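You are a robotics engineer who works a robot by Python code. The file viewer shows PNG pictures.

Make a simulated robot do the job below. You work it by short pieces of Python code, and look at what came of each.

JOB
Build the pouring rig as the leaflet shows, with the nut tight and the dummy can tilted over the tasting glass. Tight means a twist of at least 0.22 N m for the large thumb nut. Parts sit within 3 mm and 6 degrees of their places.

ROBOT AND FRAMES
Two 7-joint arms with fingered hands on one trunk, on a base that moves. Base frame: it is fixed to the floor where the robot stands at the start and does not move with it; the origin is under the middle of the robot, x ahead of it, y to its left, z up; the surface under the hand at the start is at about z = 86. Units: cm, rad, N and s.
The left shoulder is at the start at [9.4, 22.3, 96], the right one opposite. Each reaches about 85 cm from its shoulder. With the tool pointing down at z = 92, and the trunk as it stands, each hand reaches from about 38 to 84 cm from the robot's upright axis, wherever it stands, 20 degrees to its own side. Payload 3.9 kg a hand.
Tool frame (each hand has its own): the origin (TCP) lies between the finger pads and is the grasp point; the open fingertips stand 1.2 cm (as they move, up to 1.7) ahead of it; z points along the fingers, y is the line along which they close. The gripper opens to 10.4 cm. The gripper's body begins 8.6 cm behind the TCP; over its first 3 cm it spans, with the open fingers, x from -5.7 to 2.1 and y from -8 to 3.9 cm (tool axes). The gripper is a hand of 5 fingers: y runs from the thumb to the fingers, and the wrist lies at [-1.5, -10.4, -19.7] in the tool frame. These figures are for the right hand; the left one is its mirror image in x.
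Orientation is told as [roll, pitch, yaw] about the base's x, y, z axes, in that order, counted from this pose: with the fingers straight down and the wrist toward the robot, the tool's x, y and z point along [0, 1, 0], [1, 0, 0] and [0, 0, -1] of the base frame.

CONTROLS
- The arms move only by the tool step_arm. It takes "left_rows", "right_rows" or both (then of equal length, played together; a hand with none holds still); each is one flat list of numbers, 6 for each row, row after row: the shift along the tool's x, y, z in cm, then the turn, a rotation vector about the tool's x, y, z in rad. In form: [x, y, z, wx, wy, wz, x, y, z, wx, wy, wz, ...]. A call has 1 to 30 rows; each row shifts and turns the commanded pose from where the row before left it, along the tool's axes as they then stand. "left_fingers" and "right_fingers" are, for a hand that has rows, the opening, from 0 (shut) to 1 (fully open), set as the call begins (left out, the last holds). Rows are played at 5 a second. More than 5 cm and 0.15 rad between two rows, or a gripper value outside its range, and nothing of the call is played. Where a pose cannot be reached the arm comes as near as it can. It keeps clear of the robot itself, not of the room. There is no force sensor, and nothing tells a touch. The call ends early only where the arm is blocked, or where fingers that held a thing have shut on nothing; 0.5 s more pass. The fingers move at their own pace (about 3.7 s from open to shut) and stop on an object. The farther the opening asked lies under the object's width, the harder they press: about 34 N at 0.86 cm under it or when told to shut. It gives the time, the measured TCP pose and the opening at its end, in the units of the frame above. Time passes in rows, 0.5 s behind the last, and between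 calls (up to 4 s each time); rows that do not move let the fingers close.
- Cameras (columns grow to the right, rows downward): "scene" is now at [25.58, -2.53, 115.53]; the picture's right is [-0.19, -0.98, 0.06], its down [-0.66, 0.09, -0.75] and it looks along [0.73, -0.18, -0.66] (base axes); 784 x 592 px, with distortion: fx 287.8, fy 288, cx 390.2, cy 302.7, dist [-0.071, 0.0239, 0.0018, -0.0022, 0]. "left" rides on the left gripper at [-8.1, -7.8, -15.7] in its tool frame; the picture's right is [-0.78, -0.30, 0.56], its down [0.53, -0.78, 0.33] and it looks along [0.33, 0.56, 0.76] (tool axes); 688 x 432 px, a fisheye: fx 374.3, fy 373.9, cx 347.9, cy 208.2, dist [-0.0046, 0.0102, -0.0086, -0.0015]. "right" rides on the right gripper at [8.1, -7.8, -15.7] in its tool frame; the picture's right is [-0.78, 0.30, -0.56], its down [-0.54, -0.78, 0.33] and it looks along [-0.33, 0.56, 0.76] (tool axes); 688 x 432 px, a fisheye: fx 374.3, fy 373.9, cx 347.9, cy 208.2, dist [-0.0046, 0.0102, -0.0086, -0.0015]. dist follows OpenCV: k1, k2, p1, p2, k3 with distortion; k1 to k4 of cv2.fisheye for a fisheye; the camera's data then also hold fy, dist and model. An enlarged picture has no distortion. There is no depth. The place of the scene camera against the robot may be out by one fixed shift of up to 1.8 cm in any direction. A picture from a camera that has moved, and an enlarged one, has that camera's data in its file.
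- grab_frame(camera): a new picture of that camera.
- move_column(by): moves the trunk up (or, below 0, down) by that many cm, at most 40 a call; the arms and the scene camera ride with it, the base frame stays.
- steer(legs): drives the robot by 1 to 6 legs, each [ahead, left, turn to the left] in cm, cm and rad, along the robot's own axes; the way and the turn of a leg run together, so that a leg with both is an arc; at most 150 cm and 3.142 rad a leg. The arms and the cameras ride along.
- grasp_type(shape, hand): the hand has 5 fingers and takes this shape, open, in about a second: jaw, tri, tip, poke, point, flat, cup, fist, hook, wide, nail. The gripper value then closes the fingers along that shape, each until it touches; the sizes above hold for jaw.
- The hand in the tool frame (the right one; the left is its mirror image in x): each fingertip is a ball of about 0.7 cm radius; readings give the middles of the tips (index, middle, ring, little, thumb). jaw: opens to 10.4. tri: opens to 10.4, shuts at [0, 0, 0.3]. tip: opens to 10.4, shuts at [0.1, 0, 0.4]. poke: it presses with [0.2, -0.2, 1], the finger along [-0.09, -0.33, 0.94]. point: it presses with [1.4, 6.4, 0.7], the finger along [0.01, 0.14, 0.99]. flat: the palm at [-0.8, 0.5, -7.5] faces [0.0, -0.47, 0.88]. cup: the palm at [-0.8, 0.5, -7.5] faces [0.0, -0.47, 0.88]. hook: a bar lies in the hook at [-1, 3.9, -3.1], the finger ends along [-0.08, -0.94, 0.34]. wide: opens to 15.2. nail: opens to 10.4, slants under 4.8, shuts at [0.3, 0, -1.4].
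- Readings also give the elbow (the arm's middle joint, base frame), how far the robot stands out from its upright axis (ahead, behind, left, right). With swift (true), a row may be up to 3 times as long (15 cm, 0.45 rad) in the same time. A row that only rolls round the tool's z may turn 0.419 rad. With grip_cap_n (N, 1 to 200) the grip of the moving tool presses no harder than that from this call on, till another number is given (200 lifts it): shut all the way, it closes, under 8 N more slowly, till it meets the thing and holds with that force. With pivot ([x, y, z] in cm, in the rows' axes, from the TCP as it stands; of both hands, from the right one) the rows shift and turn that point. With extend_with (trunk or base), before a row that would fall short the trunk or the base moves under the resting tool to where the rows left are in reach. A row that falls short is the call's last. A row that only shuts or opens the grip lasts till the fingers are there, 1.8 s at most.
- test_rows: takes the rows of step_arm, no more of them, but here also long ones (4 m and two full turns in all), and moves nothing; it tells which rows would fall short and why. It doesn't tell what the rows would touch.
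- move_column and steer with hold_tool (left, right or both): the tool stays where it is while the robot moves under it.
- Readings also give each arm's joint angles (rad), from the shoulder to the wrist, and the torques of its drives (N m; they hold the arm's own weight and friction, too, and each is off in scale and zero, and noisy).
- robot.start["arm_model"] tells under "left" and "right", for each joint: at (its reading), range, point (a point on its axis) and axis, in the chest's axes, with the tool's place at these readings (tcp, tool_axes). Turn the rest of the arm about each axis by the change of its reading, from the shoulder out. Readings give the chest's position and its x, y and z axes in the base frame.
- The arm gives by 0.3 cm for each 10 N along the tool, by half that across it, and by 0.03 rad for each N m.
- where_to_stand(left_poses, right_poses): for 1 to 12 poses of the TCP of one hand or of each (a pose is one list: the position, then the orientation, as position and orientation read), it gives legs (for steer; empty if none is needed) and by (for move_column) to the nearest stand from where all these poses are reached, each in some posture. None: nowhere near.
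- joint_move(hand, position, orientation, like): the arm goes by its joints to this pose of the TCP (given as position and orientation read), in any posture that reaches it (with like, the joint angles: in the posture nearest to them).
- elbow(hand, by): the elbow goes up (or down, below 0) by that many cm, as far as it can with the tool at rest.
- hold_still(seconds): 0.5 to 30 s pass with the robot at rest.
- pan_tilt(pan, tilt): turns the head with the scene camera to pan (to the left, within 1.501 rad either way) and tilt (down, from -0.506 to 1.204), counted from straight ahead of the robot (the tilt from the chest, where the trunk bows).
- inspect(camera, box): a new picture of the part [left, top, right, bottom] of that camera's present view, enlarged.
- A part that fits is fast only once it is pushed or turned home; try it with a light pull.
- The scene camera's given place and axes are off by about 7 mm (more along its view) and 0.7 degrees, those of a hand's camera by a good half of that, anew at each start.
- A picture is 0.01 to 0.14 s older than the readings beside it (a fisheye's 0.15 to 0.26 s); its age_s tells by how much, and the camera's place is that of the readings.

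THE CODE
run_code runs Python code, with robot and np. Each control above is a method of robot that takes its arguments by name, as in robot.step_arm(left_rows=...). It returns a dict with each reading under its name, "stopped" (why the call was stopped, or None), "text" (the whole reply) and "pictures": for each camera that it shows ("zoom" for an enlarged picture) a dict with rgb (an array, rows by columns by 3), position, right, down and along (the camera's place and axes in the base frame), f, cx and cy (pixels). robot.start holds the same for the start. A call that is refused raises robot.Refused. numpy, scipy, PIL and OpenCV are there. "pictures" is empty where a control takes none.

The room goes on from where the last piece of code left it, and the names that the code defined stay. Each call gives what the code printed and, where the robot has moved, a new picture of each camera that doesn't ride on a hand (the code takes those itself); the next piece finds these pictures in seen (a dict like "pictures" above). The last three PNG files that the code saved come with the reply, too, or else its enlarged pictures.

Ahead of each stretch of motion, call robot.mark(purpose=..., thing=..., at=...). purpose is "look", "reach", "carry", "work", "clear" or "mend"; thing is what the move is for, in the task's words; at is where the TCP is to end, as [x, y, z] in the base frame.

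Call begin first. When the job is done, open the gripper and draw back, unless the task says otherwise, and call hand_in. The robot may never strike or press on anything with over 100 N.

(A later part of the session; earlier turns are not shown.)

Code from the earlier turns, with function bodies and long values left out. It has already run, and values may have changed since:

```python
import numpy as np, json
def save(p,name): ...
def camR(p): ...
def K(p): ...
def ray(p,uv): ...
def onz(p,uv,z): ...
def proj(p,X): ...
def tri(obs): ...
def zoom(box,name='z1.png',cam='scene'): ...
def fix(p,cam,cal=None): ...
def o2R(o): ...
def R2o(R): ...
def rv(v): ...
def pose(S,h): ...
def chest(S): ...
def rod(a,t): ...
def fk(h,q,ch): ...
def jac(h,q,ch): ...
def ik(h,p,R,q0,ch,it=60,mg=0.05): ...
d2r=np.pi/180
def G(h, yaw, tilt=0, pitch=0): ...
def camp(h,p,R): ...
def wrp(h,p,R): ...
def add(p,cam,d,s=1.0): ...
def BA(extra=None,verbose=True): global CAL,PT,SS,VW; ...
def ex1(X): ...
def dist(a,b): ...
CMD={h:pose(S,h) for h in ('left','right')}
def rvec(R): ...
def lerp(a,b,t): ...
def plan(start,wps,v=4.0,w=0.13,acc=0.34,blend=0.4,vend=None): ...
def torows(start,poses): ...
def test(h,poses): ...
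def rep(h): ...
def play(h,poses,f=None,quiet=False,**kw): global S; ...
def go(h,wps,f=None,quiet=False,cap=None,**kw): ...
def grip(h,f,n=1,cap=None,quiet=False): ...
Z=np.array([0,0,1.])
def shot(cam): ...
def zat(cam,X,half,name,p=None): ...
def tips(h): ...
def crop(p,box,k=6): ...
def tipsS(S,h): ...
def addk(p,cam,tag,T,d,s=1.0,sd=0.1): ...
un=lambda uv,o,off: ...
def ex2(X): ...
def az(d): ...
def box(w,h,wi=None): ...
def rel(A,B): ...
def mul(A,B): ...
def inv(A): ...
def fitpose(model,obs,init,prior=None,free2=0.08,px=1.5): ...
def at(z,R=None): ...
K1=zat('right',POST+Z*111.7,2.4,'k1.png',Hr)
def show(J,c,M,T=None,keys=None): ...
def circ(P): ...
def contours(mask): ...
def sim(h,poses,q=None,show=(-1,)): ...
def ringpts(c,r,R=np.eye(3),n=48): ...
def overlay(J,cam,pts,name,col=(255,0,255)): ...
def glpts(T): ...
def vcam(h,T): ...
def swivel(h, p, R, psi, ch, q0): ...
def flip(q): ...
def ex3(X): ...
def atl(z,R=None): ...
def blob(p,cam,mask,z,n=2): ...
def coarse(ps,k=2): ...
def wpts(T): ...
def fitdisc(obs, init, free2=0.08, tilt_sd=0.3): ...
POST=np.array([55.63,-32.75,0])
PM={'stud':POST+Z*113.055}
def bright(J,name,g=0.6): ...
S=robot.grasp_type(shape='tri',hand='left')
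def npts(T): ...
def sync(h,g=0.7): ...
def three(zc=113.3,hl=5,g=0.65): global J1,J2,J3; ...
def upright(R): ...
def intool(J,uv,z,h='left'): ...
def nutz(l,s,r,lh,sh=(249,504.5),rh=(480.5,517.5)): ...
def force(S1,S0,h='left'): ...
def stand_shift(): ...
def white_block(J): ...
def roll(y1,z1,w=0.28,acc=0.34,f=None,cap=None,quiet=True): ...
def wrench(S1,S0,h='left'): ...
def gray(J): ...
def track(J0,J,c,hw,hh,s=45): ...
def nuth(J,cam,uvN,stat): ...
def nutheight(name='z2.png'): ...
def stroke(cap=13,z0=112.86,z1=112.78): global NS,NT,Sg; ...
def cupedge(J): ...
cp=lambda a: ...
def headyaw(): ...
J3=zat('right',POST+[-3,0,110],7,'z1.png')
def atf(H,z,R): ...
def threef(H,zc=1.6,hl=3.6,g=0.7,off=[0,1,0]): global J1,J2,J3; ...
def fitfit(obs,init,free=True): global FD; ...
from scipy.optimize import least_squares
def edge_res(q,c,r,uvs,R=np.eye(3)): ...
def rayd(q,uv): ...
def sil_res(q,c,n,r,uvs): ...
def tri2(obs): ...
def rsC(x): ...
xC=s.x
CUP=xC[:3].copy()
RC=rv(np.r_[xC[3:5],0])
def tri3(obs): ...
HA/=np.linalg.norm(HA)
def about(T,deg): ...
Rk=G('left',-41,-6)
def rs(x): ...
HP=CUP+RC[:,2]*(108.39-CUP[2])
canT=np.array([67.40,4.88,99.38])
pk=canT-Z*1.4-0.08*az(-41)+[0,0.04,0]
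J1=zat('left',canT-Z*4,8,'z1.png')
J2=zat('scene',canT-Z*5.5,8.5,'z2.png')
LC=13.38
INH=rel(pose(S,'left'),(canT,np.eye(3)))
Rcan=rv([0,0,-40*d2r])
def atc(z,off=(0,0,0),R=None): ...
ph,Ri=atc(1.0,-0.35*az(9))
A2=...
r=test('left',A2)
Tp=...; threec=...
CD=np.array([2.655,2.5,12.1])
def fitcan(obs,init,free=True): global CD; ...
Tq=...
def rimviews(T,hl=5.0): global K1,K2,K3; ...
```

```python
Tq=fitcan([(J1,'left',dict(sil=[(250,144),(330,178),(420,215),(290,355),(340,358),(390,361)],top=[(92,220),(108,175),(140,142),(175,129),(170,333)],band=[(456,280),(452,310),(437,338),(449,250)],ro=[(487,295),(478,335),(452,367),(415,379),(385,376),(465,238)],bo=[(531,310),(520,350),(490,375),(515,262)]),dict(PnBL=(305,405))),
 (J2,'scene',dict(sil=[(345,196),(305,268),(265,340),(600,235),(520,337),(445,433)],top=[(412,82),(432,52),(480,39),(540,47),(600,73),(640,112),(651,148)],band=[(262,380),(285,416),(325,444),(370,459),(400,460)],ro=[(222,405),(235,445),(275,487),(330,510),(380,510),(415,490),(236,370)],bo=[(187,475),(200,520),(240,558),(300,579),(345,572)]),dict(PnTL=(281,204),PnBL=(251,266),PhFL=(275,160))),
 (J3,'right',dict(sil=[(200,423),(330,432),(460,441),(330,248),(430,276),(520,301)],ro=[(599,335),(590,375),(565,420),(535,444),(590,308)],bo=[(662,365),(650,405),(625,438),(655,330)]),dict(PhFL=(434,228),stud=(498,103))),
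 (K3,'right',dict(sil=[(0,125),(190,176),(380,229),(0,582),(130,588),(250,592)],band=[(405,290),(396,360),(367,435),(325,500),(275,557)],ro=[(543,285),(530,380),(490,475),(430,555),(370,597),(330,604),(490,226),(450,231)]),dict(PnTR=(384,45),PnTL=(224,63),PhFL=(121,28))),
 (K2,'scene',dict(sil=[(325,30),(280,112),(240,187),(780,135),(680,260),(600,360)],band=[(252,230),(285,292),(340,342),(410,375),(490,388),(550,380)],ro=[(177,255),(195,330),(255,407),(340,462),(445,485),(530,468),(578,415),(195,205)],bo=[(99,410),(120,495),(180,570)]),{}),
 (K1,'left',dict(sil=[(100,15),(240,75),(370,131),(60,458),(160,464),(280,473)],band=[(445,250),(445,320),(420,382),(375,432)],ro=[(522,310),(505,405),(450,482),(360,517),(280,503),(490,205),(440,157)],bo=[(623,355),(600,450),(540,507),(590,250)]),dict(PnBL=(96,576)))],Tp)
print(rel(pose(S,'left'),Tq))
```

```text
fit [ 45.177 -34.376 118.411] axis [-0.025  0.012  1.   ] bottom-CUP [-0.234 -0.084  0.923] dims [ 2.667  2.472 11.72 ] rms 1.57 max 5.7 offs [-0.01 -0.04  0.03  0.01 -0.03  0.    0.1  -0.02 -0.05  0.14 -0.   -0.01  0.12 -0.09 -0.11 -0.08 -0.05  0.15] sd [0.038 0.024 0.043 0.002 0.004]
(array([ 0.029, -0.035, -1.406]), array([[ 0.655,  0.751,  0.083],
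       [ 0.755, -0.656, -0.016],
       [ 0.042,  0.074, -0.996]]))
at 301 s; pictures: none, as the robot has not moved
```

```python
from scipy.ndimage import map_coordinates, gaussian_filter
def snap(J,uv,nrm,w=6,L=4):
    im=J.setdefault('_g',gaussian_filter(J['rgb'].astype(float),(0.8,0.8,0)))
    s=np.arange(-w-1,w+1.01,0.5); tg=np.array([-nrm[1],nrm[0]]); pr=0
    for a in np.arange(-L,L+1):
        P=np.array(uv,float)+s[:,None]*nrm+a*tg; pr=pr+np.stack([map_coordinates(im[...,c],[P[:,1],P[:,0]],order=1,mode='nearest') for c in range(3)],1)
    g=np.linalg.norm(pr[4:]-pr[:-4],axis=1)/(2*L+1); i=np.argmax(g); return np.array(uv,float)+s[2:-2][i]*nrm,g[i]
def snapobs(obs,T):
    t,R=T; n=R[:,2]; out=[]
    for J,cam,cs,st in obs:
        q=fix(J,cam); c2={}
        for k,uvs in cs.items():
            if k=='band': c2[k]=uvs; continue
            f={'sil':lambda u:sil_res(q,t-n*7,n,CD[0],[u])[0],'top':lambda u:edge_res(q,t,CD[1],[u],R)[0],'ro':lambda u:edge_res(q,CUP,xC[5],[u],RC)[0],'ri':lambda u:edge_res(q,CUP,xC[6],[u],RC)[0],'bo':lambda u:edge_res(q,CUP-RC[:,2]*xC[7],xC[5],[u],RC)[0]}[k]
            L=[]
            for u in uvs:
                u=np.array(u,float); g=np.array([f(u+[.3,0])-f(u-[.3,0]),f(u+[0,.3])-f(u-[0,.3])]); g/=np.linalg.norm(g); v,st_=snap(J,u,g,w=5)
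                if st_>5 and np.linalg.norm(v-u)<4.9: L.append(v)
            if L: c2[k]=L
        out.append((J,cam,c2,st))
    return out
ob=[(J1,'left',dict(sil=[(250,144),(330,178),(420,215),(290,355),(340,358),(390,361)],top=[(92,220),(108,175),(140,142),(175,129)],ro=[(478,335),(452,367),(415,379),(385,376),(465,238)],bo=[(531,310),(520,350),(490,375),(515,262)]),dict(PnBL=(305,405))),
 (J2,'scene',dict(sil=[(345,196),(305,268),(265,340),(600,235),(520,337),(445,433)],top=[(412,82),(432,52),(480,39),(540,47),(600,73),(640,112),(651,148)],ro=[(222,405),(235,445),(275,487),(330,510),(380,510),(415,490),(236,370)],bo=[(187,475),(200,520),(240,558),(300,579),(345,572)]),dict(PnTL=(281,204),PnBL=(251,266),PhFL=(275,160))),
 (J3,'right',dict(sil=[(200,423),(260,427),(330,432),(400,437),(460,441),(330,248),(380,262),(430,276),(520,301)],ro=[(599,335),(590,375),(565,420),(535,444),(590,308)],bo=[(662,365),(650,405),(625,438),(655,330)]),dict(PhFL=(434,228),stud=(498,103))),
 (K3,'right',dict(sil=[(20,130),(110,154),(190,176),(380,229),(30,583),(130,588),(250,592)],ro=[(543,285),(530,380),(490,475),(430,555),(370,597),(330,604),(490,226),(450,231)]),dict(PnTR=(384,45),PnTL=(224,63),PhFL=(121,28))),
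 (K2,'scene',dict(sil=[(770,147),(730,197),(680,260),(600,360)],ro=[(177,255),(195,330),(255,407),(340,462),(445,485),(530,468),(578,415),(195,205)],bo=[(99,410),(120,495),(180,570)]),{}),
 (K1,'left',dict(sil=[(100,15),(240,75),(330,114),(60,458),(160,464),(280,473)],ro=[(522,310),(505,405),(450,482),(360,517),(280,503),(490,205),(440,157)],bo=[(623,355),(600,450),(540,507),(590,250)]),dict(PnBL=(96,576)))]
CD=np.array([2.655,2.5,11.7])
Tq=fitcan(snapobs(ob,Tq),Tp); print(rel(pose(S,'left'),Tq)); print(Tp[0]-Tp[1][:,2]*LC-CUP,Tp[1][:,2])
```

```text
fit [ 45.366 -34.475 118.286] axis [-0.003 -0.     1.   ] bottom-CUP [-0.339 -0.022  0.793] dims [ 2.645  2.505 11.7  ] rms 1.09 max 6.1 offs [-0.03 -0.04  0.    0.09 -0.04 -0.04  0.13  0.03 -0.03  0.15  0.02 -0.03  0.08 -0.07  0.01  0.01 -0.04 -0.08] sd [0.041 0.029 0.047 0.003 0.005]
(array([ 0.186,  0.093, -1.264]), array([[ 0.652,  0.751,  0.103],
       [ 0.755, -0.656, -0.001],
       [ 0.067,  0.078, -0.995]]))
[-0.461  0.007  0.917] [-0.001 -0.     1.   ]
at 301 s; pictures: none, as the robot has not moved
```

```python
INH=rel(pose(S,'left'),Tq); S_hov=S
pc,Ri=CMD['left']; p2=pc+[0.30,0.02,-0.82]   # commanded TCP with the can's bottom at rim level
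play('left',[(pc+[0.15,0.01,-0.15],Ri),(p2+Z*0.45,Ri),(p2+Z*0.15,Ri),(p2-Z*0.15,Ri)]); print(wrench(S,S_hov)); S_free=S
play('left',[(p2-Z*z,Ri) for z in (0.4,0.75,1.1)]); w,_=wrench(S,S_free); print(w)
Tp=mul(pose(S,'left'),INH); print(Tp[0]-Tp[1][:,2]*LC-CUP)
rimviews(Tp)
```

```text
left t 302.4 pos [ 45.6  -34.49 116.03] err [-0.127 -0.06  -0.093] rot err [ 0. -1.  2.] w 4.35 stopped None
  q [2.087, 0.4, -1.532, 1.861, 1.906, -1.021, 0.087] tq [12.79, 0.42, 6.02, -2.45, -0.33, 0.89, 0.27] elbow [39.45, 5.75, 132.58]
(array([ 0.23, -0.91, -0.3 ,  0.02, -0.05,  0.13]), np.float64(0.07))
left t 303.2 pos [ 45.67 -34.44 115.15] err [-0.057 -0.01  -0.023] rot err [ 2. -1.  2.] w 4.32 stopped None
  q [2.073, 0.403, -1.543, 1.878, 1.883, -1.005, 0.098] tq [12.44, 0.91, 6.07, -2.72, -0.35, 0.87, 0.24] elbow [39.67, 5.84, 131.94]
[ 0.3   0.36  0.25 -0.02  0.03 -0.04]
[ 0.028 -0.048 -1.067]
at 303 s; pictures: scene, z1.png, z2.png, z3.png
```

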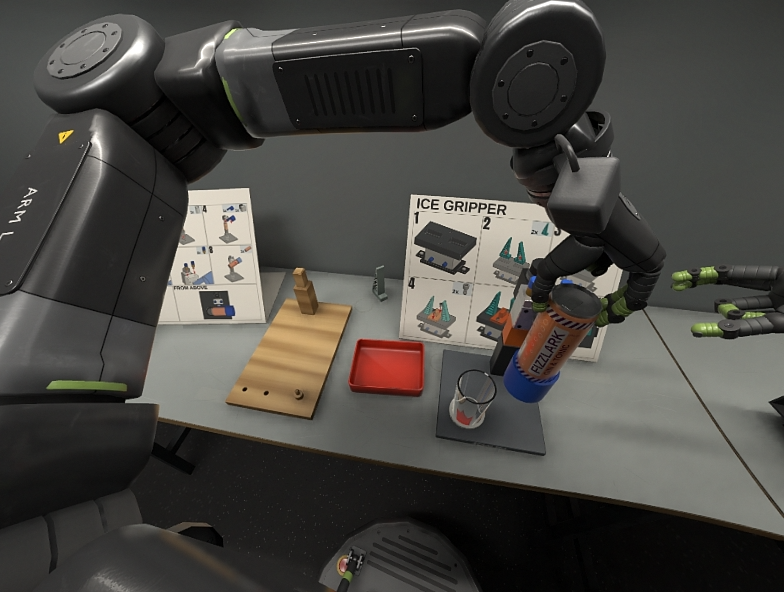

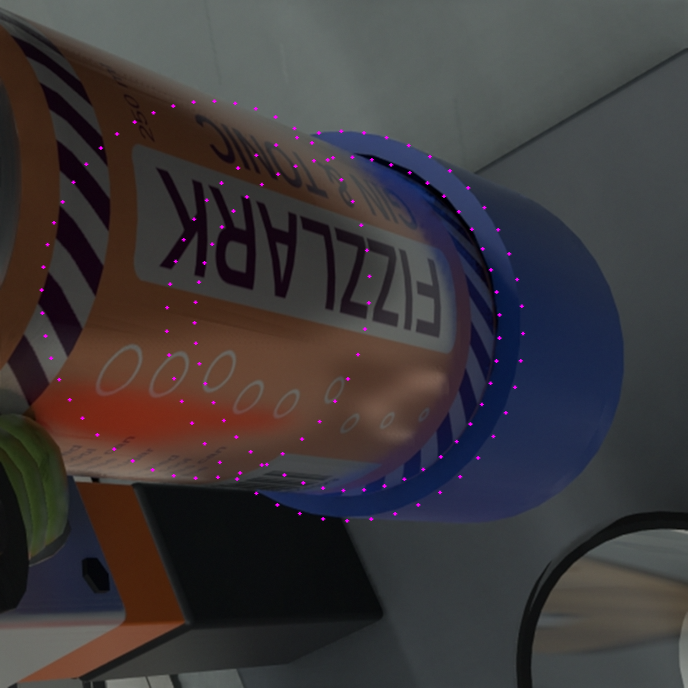

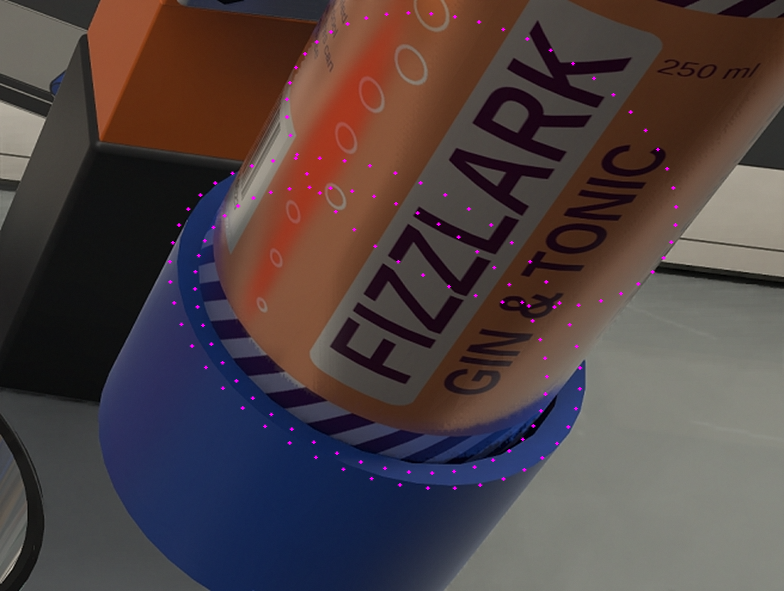

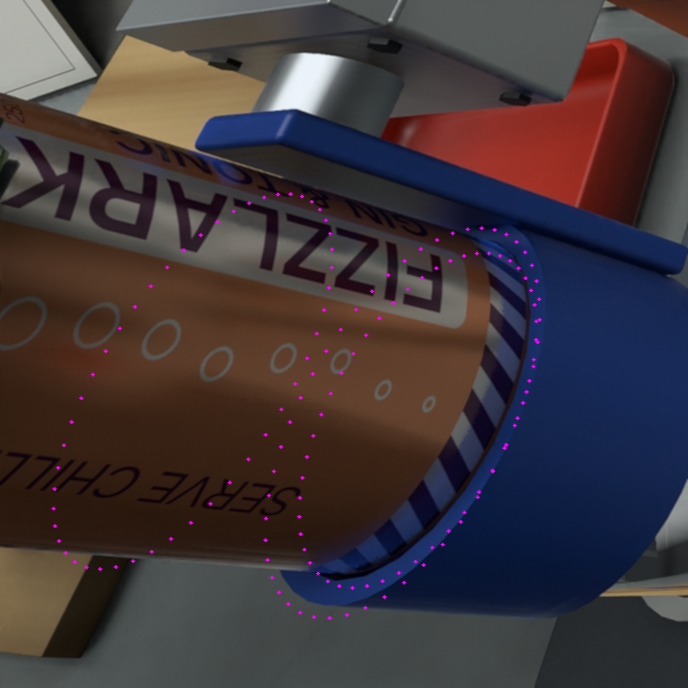

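```python
robot.mark(purpose='work',thing='dummy can (press home in the cup)',at=(p2-Z*4.25).tolist())
play('left',[(p2-Z*z,Ri) for z in (1.4,1.9,2.4,2.9,3.3,3.6)],grip_cap_n=22); w,_=wrench(S,S_free); print(w); S_in=S
for zs in ((3.85,4.1,4.35),(4.6,),(4.85,)):
    if w[2]>-9:
        play('left',[(p2-Z*z,Ri) for z in zs]); w,_=wrench(S,S_free); print(zs[-1],w)
Tp=mul(pose(S,'left'),INH); print(Tp[0]-Tp[1][:,2]*LC-CUP,S['left_fingertips'])
threec(3.0,9.0)
```

```text
left t 304.9 pos [ 45.66 -34.26 112.55] err [-0.067  0.17  -0.123] rot err [ 0. -1.  2.] w 4.28 stopped None
  q [2.051, 0.412, -1.593, 1.92, 1.831, -0.949, 0.119] tq [11.96, 0.7, 6.16, -3.05, -0.28, 0.8, 0.14] elbow [39.71, 5.98, 130.91]
[ 0.27  0.74  0.26 -0.01  0.07 -0.18]
left t 305.9 pos [ 45.71 -34.36 112.  ] err [-0.017  0.07   0.077] rot err [-1. -1.  2.] w 4.32 stopped None
  q [2.04, 0.41, -1.6, 1.927, 1.815, -0.939, 0.127] tq [11.06, -0.25, 4.87, -2.0, -0.42, 0.49, 0.18] elbow [39.85, 6.06, 130.92]
4.35 [ 0.64 -0.07 -3.81  0.01 -0.01 -0.05]
left t 306.4 pos [ 45.7  -34.37 111.95] err [-0.027  0.06   0.277] rot err [-1. -1.  2.] w 4.26 stopped None
  q [2.04, 0.41, -1.6, 1.929, 1.812, -0.935, 0.129] tq [9.74, -1.2, 3.55, -1.58, -0.21, 0.32, 0.25] elbow [40.08, 6.22, 130.9]
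4.6 [ 0.22 -1.2  -7.57  0.02  0.02  0.  ]
left t 306.7 pos [ 45.59 -34.36 111.88] err [-0.137  0.07   0.457] rot err [-3. -2.  3.] w 4.26 stopped None
  q [2.039, 0.408, -1.6, 1.929, 1.808, -0.934, 0.133] tq [8.55, -1.75, 2.23, -0.48, -0.21, 0.21, 0.27] elbow [39.92, 6.08, 131.07]
4.85 [  0.31  -2.67 -11.68   0.    -0.02   0.04]
[-0.031 -0.025 -4.336] [[-0.84, 2.97, 0.34], [0.99, 2.89, 0.38], [2.44, -0.34, -6.69], [3.75, -0.57, -7.0], [-0.03, -3.18, 0.24]]
at 307 s; pictures: scene, z1.png, z2.png, z3.png
```

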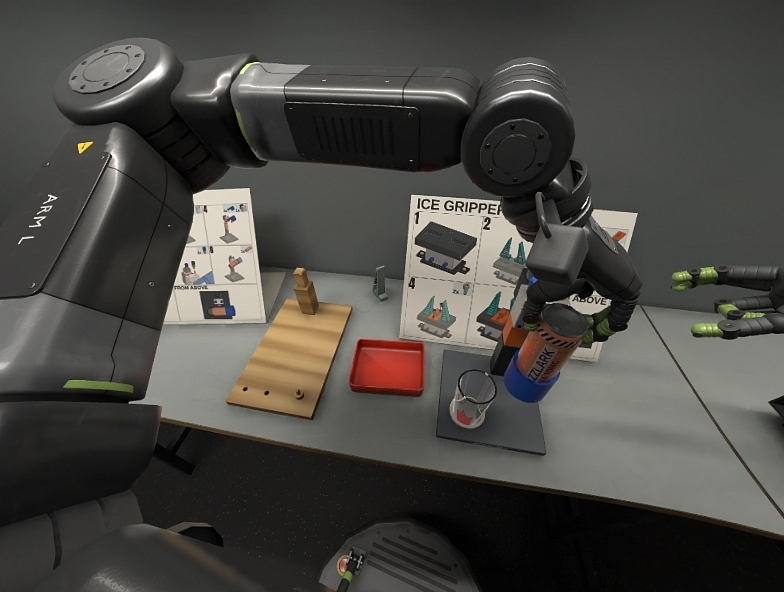

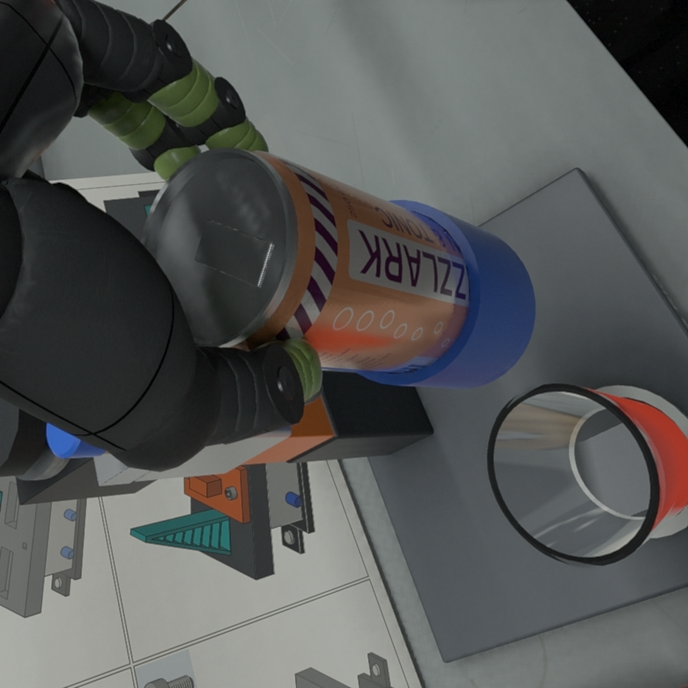

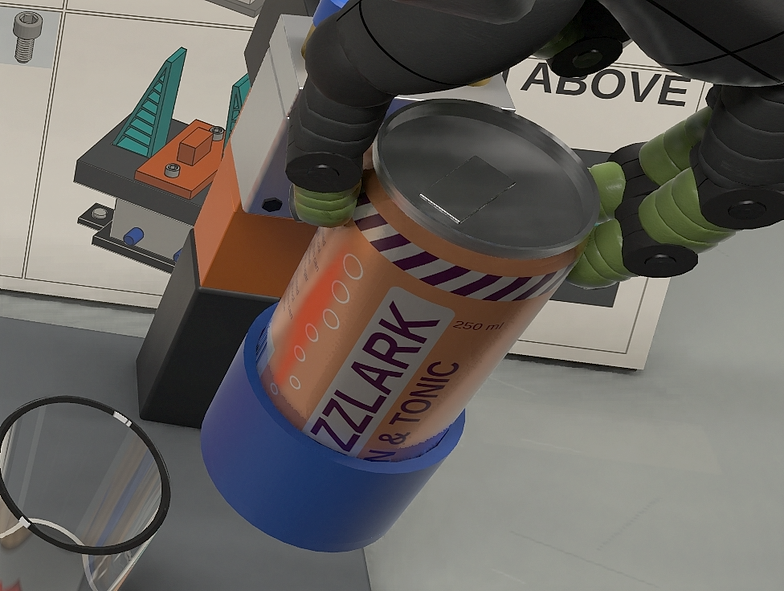

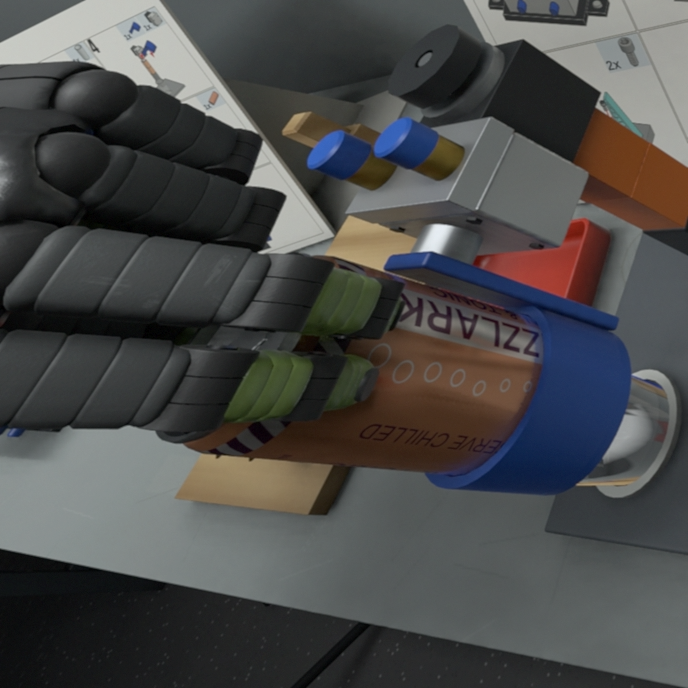

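```python
robot.mark(purpose='work',thing='dummy can (light pull to check the fit)',at=(p2-Z*3.85).tolist())
Kp=zat('right',CUP+Z*0.6,5.0,'z1.png')
play('left',[(p2-Z*z,Ri) for z in (4.5,4.1,3.82,3.82)]); print(wrench(S,S_in))
Kq=zat('right',CUP+Z*0.6,5.0,'z2.png'); J2=zat('scene',CUP+Z*3+az(9),9,'z3.png')
print(S['left_fingertips'])
```

```text
left t 307.6 pos [ 45.67 -34.51 112.2 ] err [-0.057 -0.08  -0.253] rot err [ 3.  4. -2.] w 4.21 stopped None
  q [2.04, 0.41, -1.593, 1.925, 1.819, -0.948, 0.126] tq [14.35, 2.34, 8.71, -3.64, -0.65, 1.33, 0.17] elbow [39.92, 6.08, 131.07]
(array([ 0.62,  0.72,  6.67, -0.01, -0.07,  0.07]), np.float64(0.07))
[[-0.89, 3.05, 0.36], [0.92, 2.96, 0.38], [2.44, -0.34, -6.69], [3.75, -0.57, -7.0], [-0.03, -3.18, 0.24]]
at 308 s; pictures: scene, z1.png, z2.png, z3.png
```

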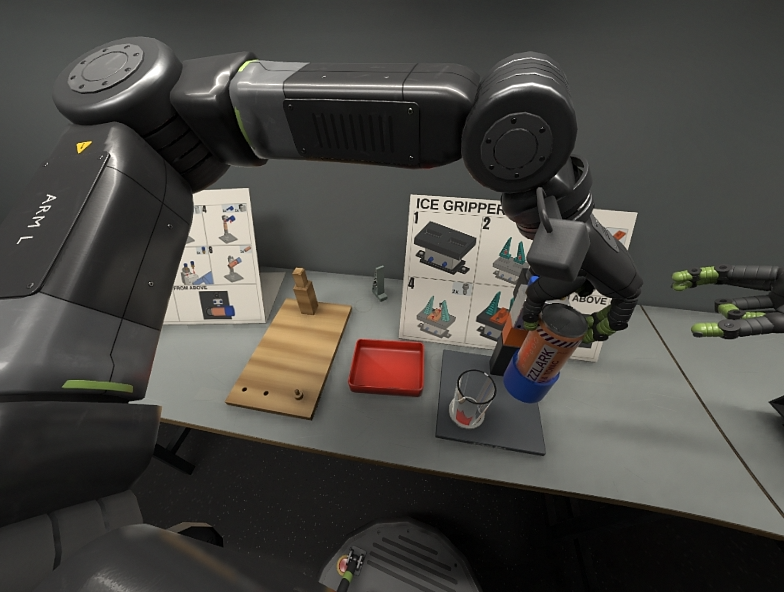

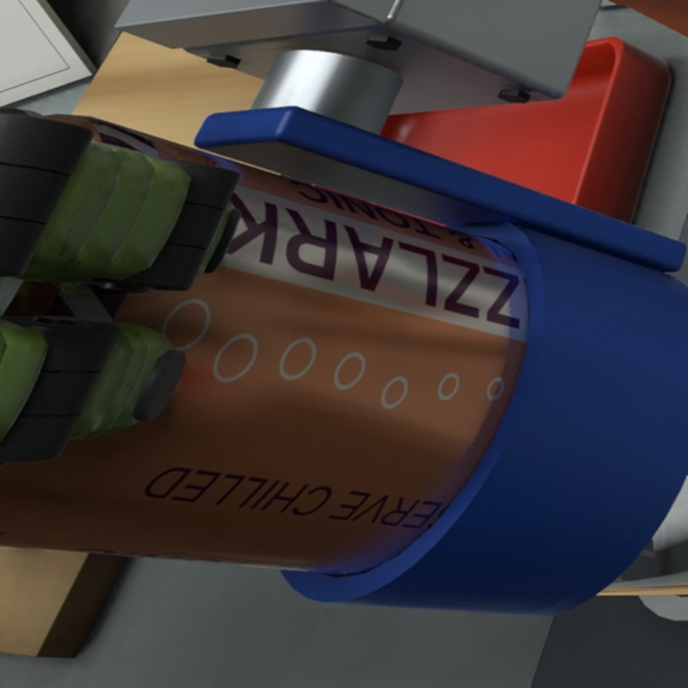

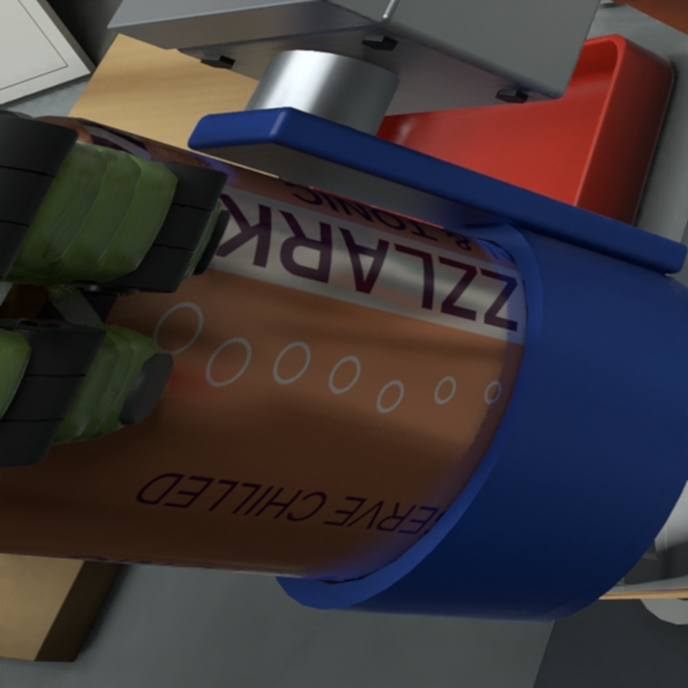

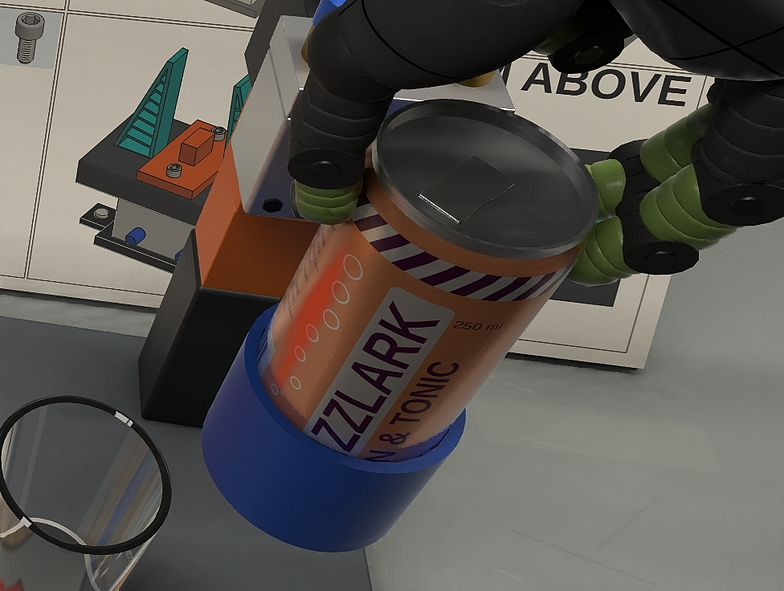

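```python
HPc=HP+Z*0.08
def about(T,deg,P=None): 
    P=HPc if P is None else P
    Q=rv(-HA*deg*d2r); return (P+Q@(T[0]-P),Q@T[1])
T0c=(p2-Z*4.12,Ri)
r=test('left',[about(T0c,a) for a in np.arange(0,61,4)])
def cupview(th,hl=10.0,cams=('left','scene','right')):
    global J1,J2,J3
    out=[]
    for c,nm in zip(cams,('z1.png','z2.png','z3.png')):
        J=zat(c,HP+[0.5,-1,-1],hl,nm); out.append(J)
        a=about((CUP,RC),th,HP); b=about((CUP-RC[:,2]*xC[7],RC),th,HP); t=about((CUP+RC[:,2]*9.18,RC),th,HP)
        overlay(J,c,[ringpts(a[0],xC[5],a[1],40),ringpts(b[0],xC[5],b[1],40),ringpts(t[0],2.5,t[1],40),np.array([PM[k] for k in ('stud','PhFL','PhFR','PhBL','PhBR','PnTL','PnTR','PnBL')])],nm)
    J1,J2,J3=out
robot.mark(purpose='work',thing='dummy can (tilt over the tasting glass)',at=about(T0c,105)[0].tolist())
play('left',[about(T0c,a) for a in (0,1.5,4.5,8,11,13)],grip_cap_n=18); print(wrench(S,S_in),S['left_fingertips'])
cupview(13)
```

```text
16 rows: every row is in reach
left fingertips at the last pose, as now bent (base frame): [[44.7, -33.3, 112.5], [46.5, -32.8, 112.6], [45.9, -24.9, 113.2], [47.0, -24.2, 113.4], [45.0, -29.9, 107.3]]
left t 309.3 pos [ 45.64 -33.54 112.06] err [ 0.049  0.072 -0.003] rot err [10. -1.  2.] w 4.2 stopped None
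  q [1.972, 0.569, -1.597, 2.075, 1.682, -0.73, 0.18] tq [12.18, -1.35, 6.5, -2.2, -0.2, 1.13, 0.2] elbow [38.58, 11.08, 128.53]
(array([-0.94, -2.98, -0.87,  0.05, -0.07,  0.06]), np.float64(0.1)) [[-0.89, 3.05, 0.36], [0.9, 3.03, 0.39], [2.44, -0.34, -6.69], [3.75, -0.57, -7.0], [0.05, -3.13, 0.34]]
at 309 s; pictures: scene, z1.png, z2.png, z3.png
```

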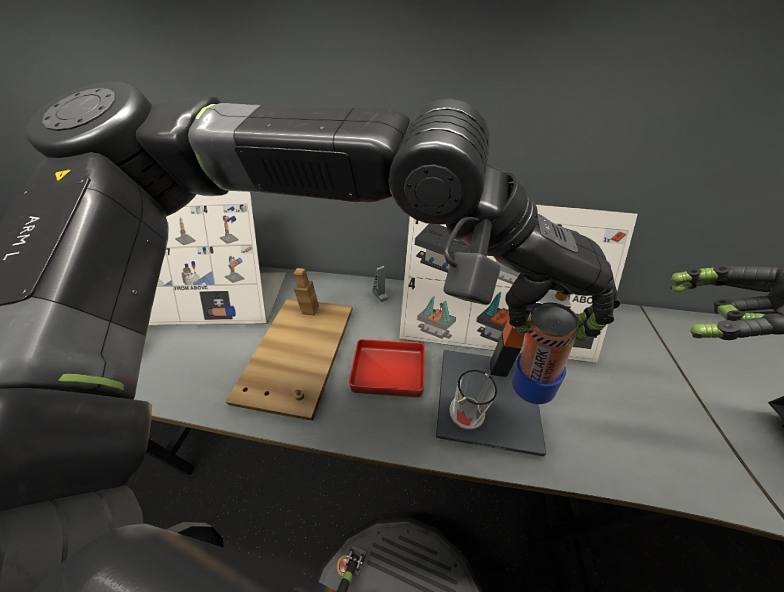

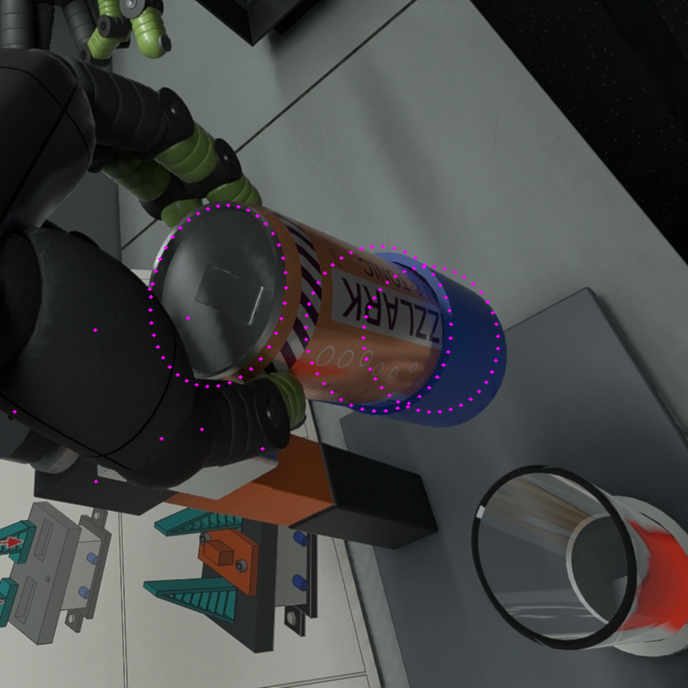

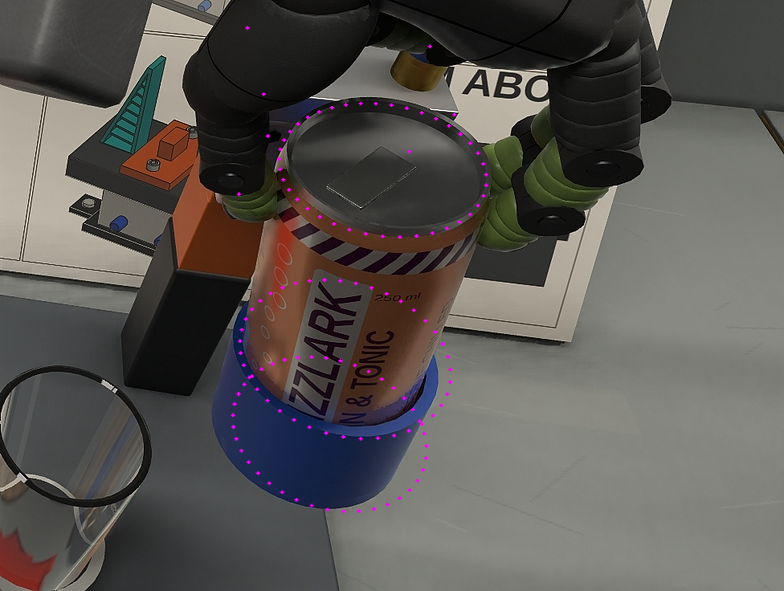

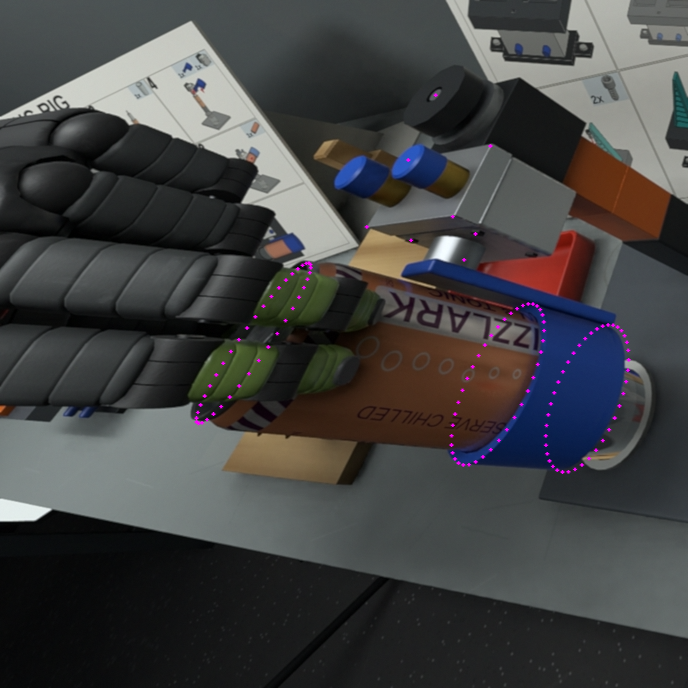

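```python
def rigmodel(x):
    # x: holder angle, head yaw change, can angle extra, can axial offset
    Q=rv(Z*x[1]*d2r); P0=np.array([POST[0],POST[1],0.])
    hd=lambda T:(P0+Q@(T[0]-P0),Q@T[1])
    n=RC[:,2]
    rim=hd(about((CUP,RC),x[0],HP)); bo=hd(about((CUP-n*xC[7],RC),x[0],HP))
    tp=hd(about(about((CUP+n*(9.18+x[3]),RC),x[2],CUP-n*2.1),x[0],HP))
    return dict(ro=(rim,xC[5]),bo=(bo,xC[5]),top=(tp,2.5),sil=(tp,2.65)),(lambda k:PM[k] if k=='stud' else (PT[k] if k in PT and k not in PM else P0+Q@(PM[k]-P0)))
def rigres(q,M,k,uv):
    (c,R),r=M[k]
    return sil_res(q,c-R[:,2]*4,R[:,2],r,uv) if k=='sil' else edge_res(q,c,r,uv,R)
def fitrig(obs,th,dosnap=True):
    def res(x):
        M,st_=rigmodel(x); r=[]
        for j,(J,cam,cs,st) in enumerate(obs):
            q=fix(J,cam); q['position']=q['position']-x[4+3*j:7+3*j]
            for k,uv in cs.items(): r+=list(np.array(rigres(q,M,k,uv))/1.5)
            for k,uv in st.items(): r+=list((proj(q,st_(k))-uv)/1.3)
        return r+list(x[4:]/0.08)+[x[2]/3,x[3]/1]
    s=least_squares(res,np.r_[th,0,0,0,np.zeros(3*len(obs))],loss='soft_l1')
    if dosnap:
        M,_=rigmodel(s.x); o2=[]
        for J,cam,cs,st in obs:
            q=fix(J,cam); c2={}
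            for k,uvs in cs.items():
                L=[]
                for u in uvs:
                    u=np.array(u,float); f=lambda u:rigres(q,M,k,[u])[0]
                    g=np.array([f(u+[.3,0])-f(u-[.3,0]),f(u+[0,.3])-f(u-[0,.3])]); g/=np.linalg.norm(g); v,e=snap(J,u,g,w=4,L=3)
                    L.append(v if e>5 and np.linalg.norm(v-u)<3.9 else u)
                c2[k]=L
            o2.append((J,cam,c2,st))
        obs=o2; s=least_squares(res,s.x,loss='soft_l1')
    sd=np.sqrt(np.diag(np.linalg.inv(s.jac.T@s.jac)))
    print('holder %.1f  head yaw %.2f  can extra %.2f  can out %.2f'%tuple(s.x[:4]),'sd',sd[:4].round(2),'rms',np.sqrt(np.mean(s.fun**2)).round(2),'max',abs(s.fun).max().round(1),'offs',s.x[4:].round(2))
    return s.x
xr=fitrig([(J2,'scene',dict(ro=[(232,345),(245,385),(285,417),(350,438),(405,432),(436,400),(438,370)],bo=[(212,415),(230,465),(280,500),(330,509),(375,497)],top=[(277,165),(295,125),(335,102),(380,97),(440,113),(480,148),(491,185)],sil=[(260,240),(250,295),(470,265),(448,325),(432,372)]),dict(PhFR=(457,114),PnTL=(274,135))),
 (J1,'left',dict(bo=[(507,350),(495,398),(455,426),(495,305)],ro=[(400,253),(375,416),(345,412)],top=[(165,235),(215,203),(150,280)],sil=[(300,221),(350,243),(320,400)]),{}),
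 (J3,'right',dict(bo=[(626,360),(612,415),(585,455)],sil=[(290,434),(360,440),(430,446)],ro=[(452,462)]),dict(PhFL=(367,227),PhFR=(453,216),PhBR=(491,145),stud=(436,94),PnTR=(476,233)))],9)
```

```text
holder 7.5  head yaw 0.66  can extra 2.66  can out 0.23 sd [0.46 0.37 0.44 0.05] rms 1.38 max 7.9 offs [ 0.03 -0.03  0.03 -0.04 -0.05  0.    0.01 -0.01 -0.01]
at 309 s; pictures: none, as the robot has not moved
```

```python
Kr2=zat('right',CUP+Z*0.6,5.0,'z1.png'); Ks2=zat('scene',CUP+Z*3+az(9),9,'z2.png'); Kl2=zat('left',CUP+Z*0.6,5.0,'z3.png')
```

```text
at 309 s; pictures: z1.png, z2.png, z3.png
```

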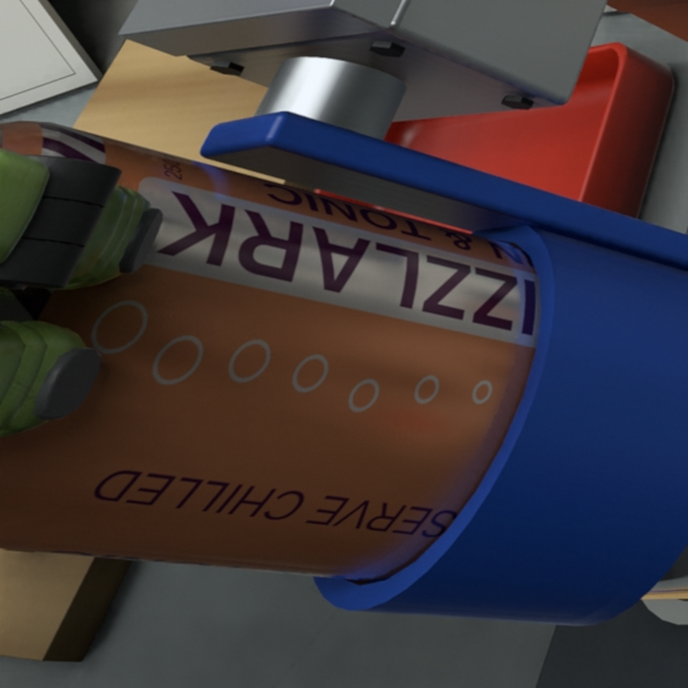

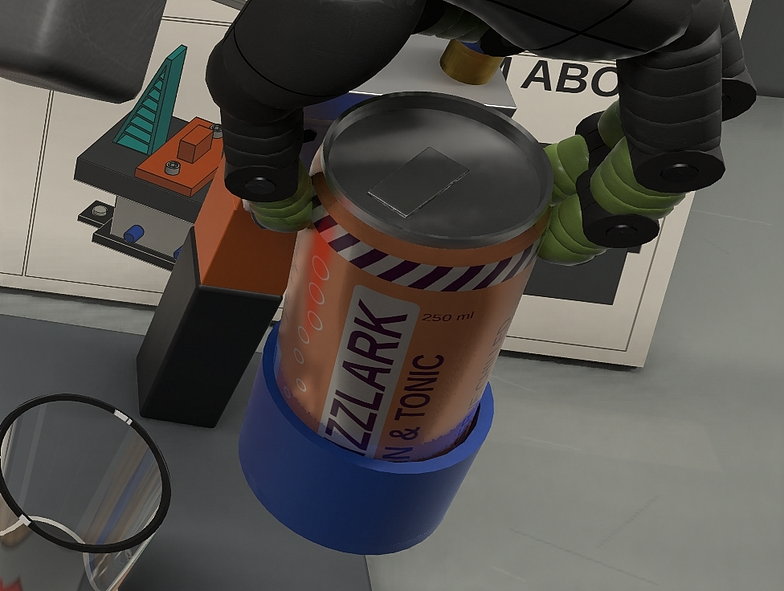

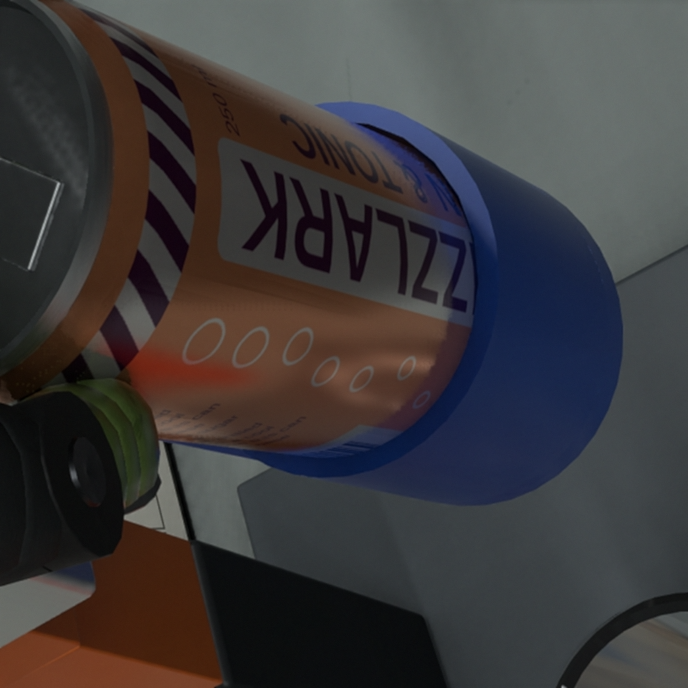

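```python
S_load=S
Ta=about(T0c,8.0); na=about((HPc+Z,Ri),7.7)[0]-HPc
robot.mark(purpose='mend',thing='dummy can (press home again)',at=(Ta[0]-na*0.1).tolist())
play('left',[about(T0c,a) for a in (11.5,9.5,8.0)],grip_cap_n=22); S_rel=S; print('load before',wrench(S_load,S_rel),S['left_fingertips'])
Kr3=zat('right',CUP+Z*0.6,5.0,'z1.png')
play('left',[(Ta[0]-na*d,Ta[1]) for d in (0.2,0.45,0.68)]); print(wrench(S,S_rel),S['left_fingertips'])
Kr4=zat('right',CUP+Z*0.6,5.0,'z2.png'); Ks2=zat('scene',CUP+Z*3+az(9),9,'z3.png')
```

```text
left t 310.3 pos [ 45.73 -33.95 112.07] err [ 0.087 -0.026 -0.05 ] rot err [-1. -0. -0.] w 4.22 stopped None
  q [1.998, 0.515, -1.595, 2.026, 1.731, -0.803, 0.161] tq [11.77, 0.35, 6.13, -1.99, -0.35, 0.86, 0.24] elbow [39.48, 9.37, 129.55]
load before (array([-0.46, -1.63,  0.13,  0.04,  0.02, -0.14]), np.float64(0.1)) [[-0.87, 2.95, 0.41], [0.91, 2.83, 0.43], [2.44, -0.34, -6.69], [3.75, -0.57, -7.0], [-0.08, -3.08, 0.31]]
left t 311.3 pos [ 45.69 -34.06 111.9 ] err [ 0.032 -0.046  0.454] rot err [-6. -5.  3.] w 4.22 stopped None
  q [1.993, 0.51, -1.599, 2.026, 1.719, -0.798, 0.169] tq [9.35, -2.35, 3.07, -0.92, 0.17, 0.04, 0.22] elbow [39.41, 9.09, 129.46]
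(array([-1.29, -1.24, -8.03,  0.04,  0.05, -0.07]), np.float64(0.09)) [[-0.87, 2.95, 0.41], [0.91, 2.83, 0.43], [2.44, -0.34, -6.69], [3.75, -0.57, -7.0], [-0.08, -3.08, 0.31]]
at 311 s; pictures: scene, z1.png, z2.png, z3.png
```

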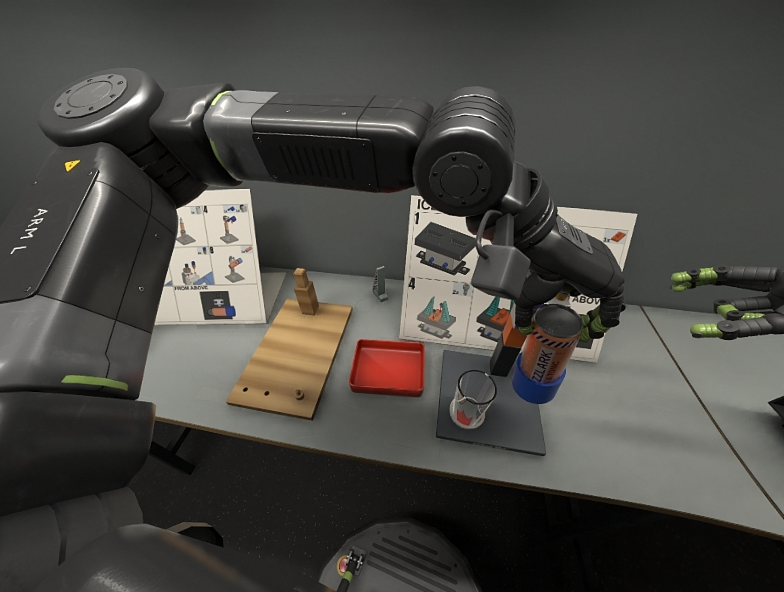

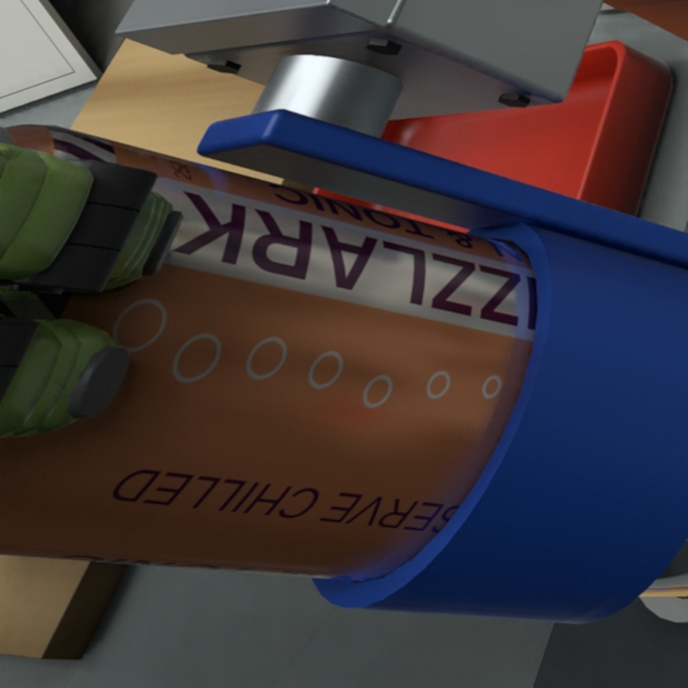

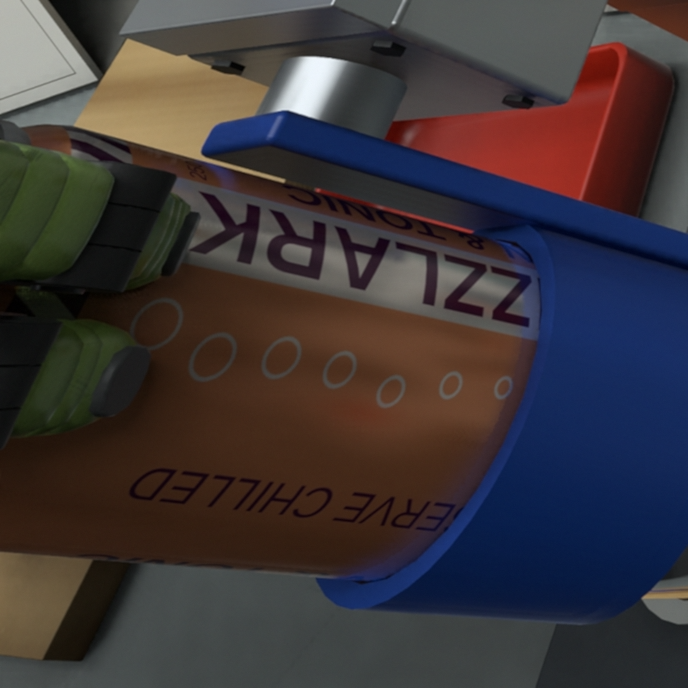

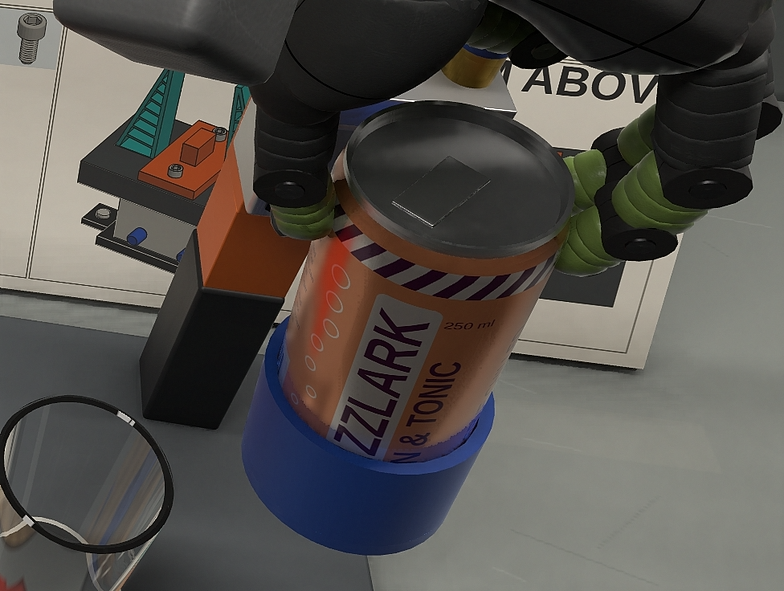

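```python
play('left',[(Ta[0]-na*0.88,Ta[1])]); print(wrench(S,S_rel))
robot.mark(purpose='work',thing='dummy can (light pull to check the fit)',at=(Ta[0]-na*0.0).tolist())
play('left',[(Ta[0]-na*d,Ta[1]) for d in (0.55,0.25,0.03)]); print('pull',wrench(S,S_rel))
Kr3=zat('right',CUP+Z*0.6,5.0,'z1.png')
play('left',[(Ta[0]-na*0.35,Ta[1])]); print('rest',wrench(S,S_rel))
Kr4=zat('right',CUP+Z*0.6,5.0,'z2.png')
Jh=zat('scene',np.array(S['right_position'])+[0,-3,2],9,'z3.png')
```

```text
left t 311.7 pos [ 45.7  -34.09 111.87] err [ 0.038 -0.05   0.622] rot err [-6. -5.  3.] w 4.22 stopped None
  q [1.993, 0.51, -1.599, 2.026, 1.717, -0.798, 0.169] tq [7.55, -2.32, 1.76, -0.25, -0.05, -0.13, 0.21] elbow [39.41, 9.09, 129.46]
(array([  0.05,  -3.22, -12.26,   0.01,   0.01,  -0.01]), np.float64(0.09))
left t 312.8 pos [ 45.65 -34.04 111.93] err [ 0.006 -0.112 -0.16 ] rot err [1. 1. 3.] w 4.22 stopped None
  q [1.995, 0.511, -1.592, 2.025, 1.73, -0.81, 0.166] tq [12.87, -0.36, 6.69, -2.0, -0.07, 0.71, 0.25] elbow [39.28, 9.17, 129.36]
pull (array([-1.69,  1.94,  1.94,  0.05,  0.01, -0.03]), np.float64(0.09))
left t 313.3 pos [ 45.65 -34.04 111.89] err [-0.001 -0.07   0.117] rot err [-1. -2.  4.] w 4.2 stopped None
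  q [1.991, 0.511, -1.593, 2.025, 1.724, -0.806, 0.166] tq [11.02, -1.05, 4.6, -1.81, -0.19, 0.41, 0.2] elbow [39.23, 9.13, 129.22]
rest (array([-0.14, -0.3 , -3.64,  0.04,  0.03, -0.04]), np.float64(0.09))
at 313 s; pictures: scene, z1.png, z2.png, z3.png
```

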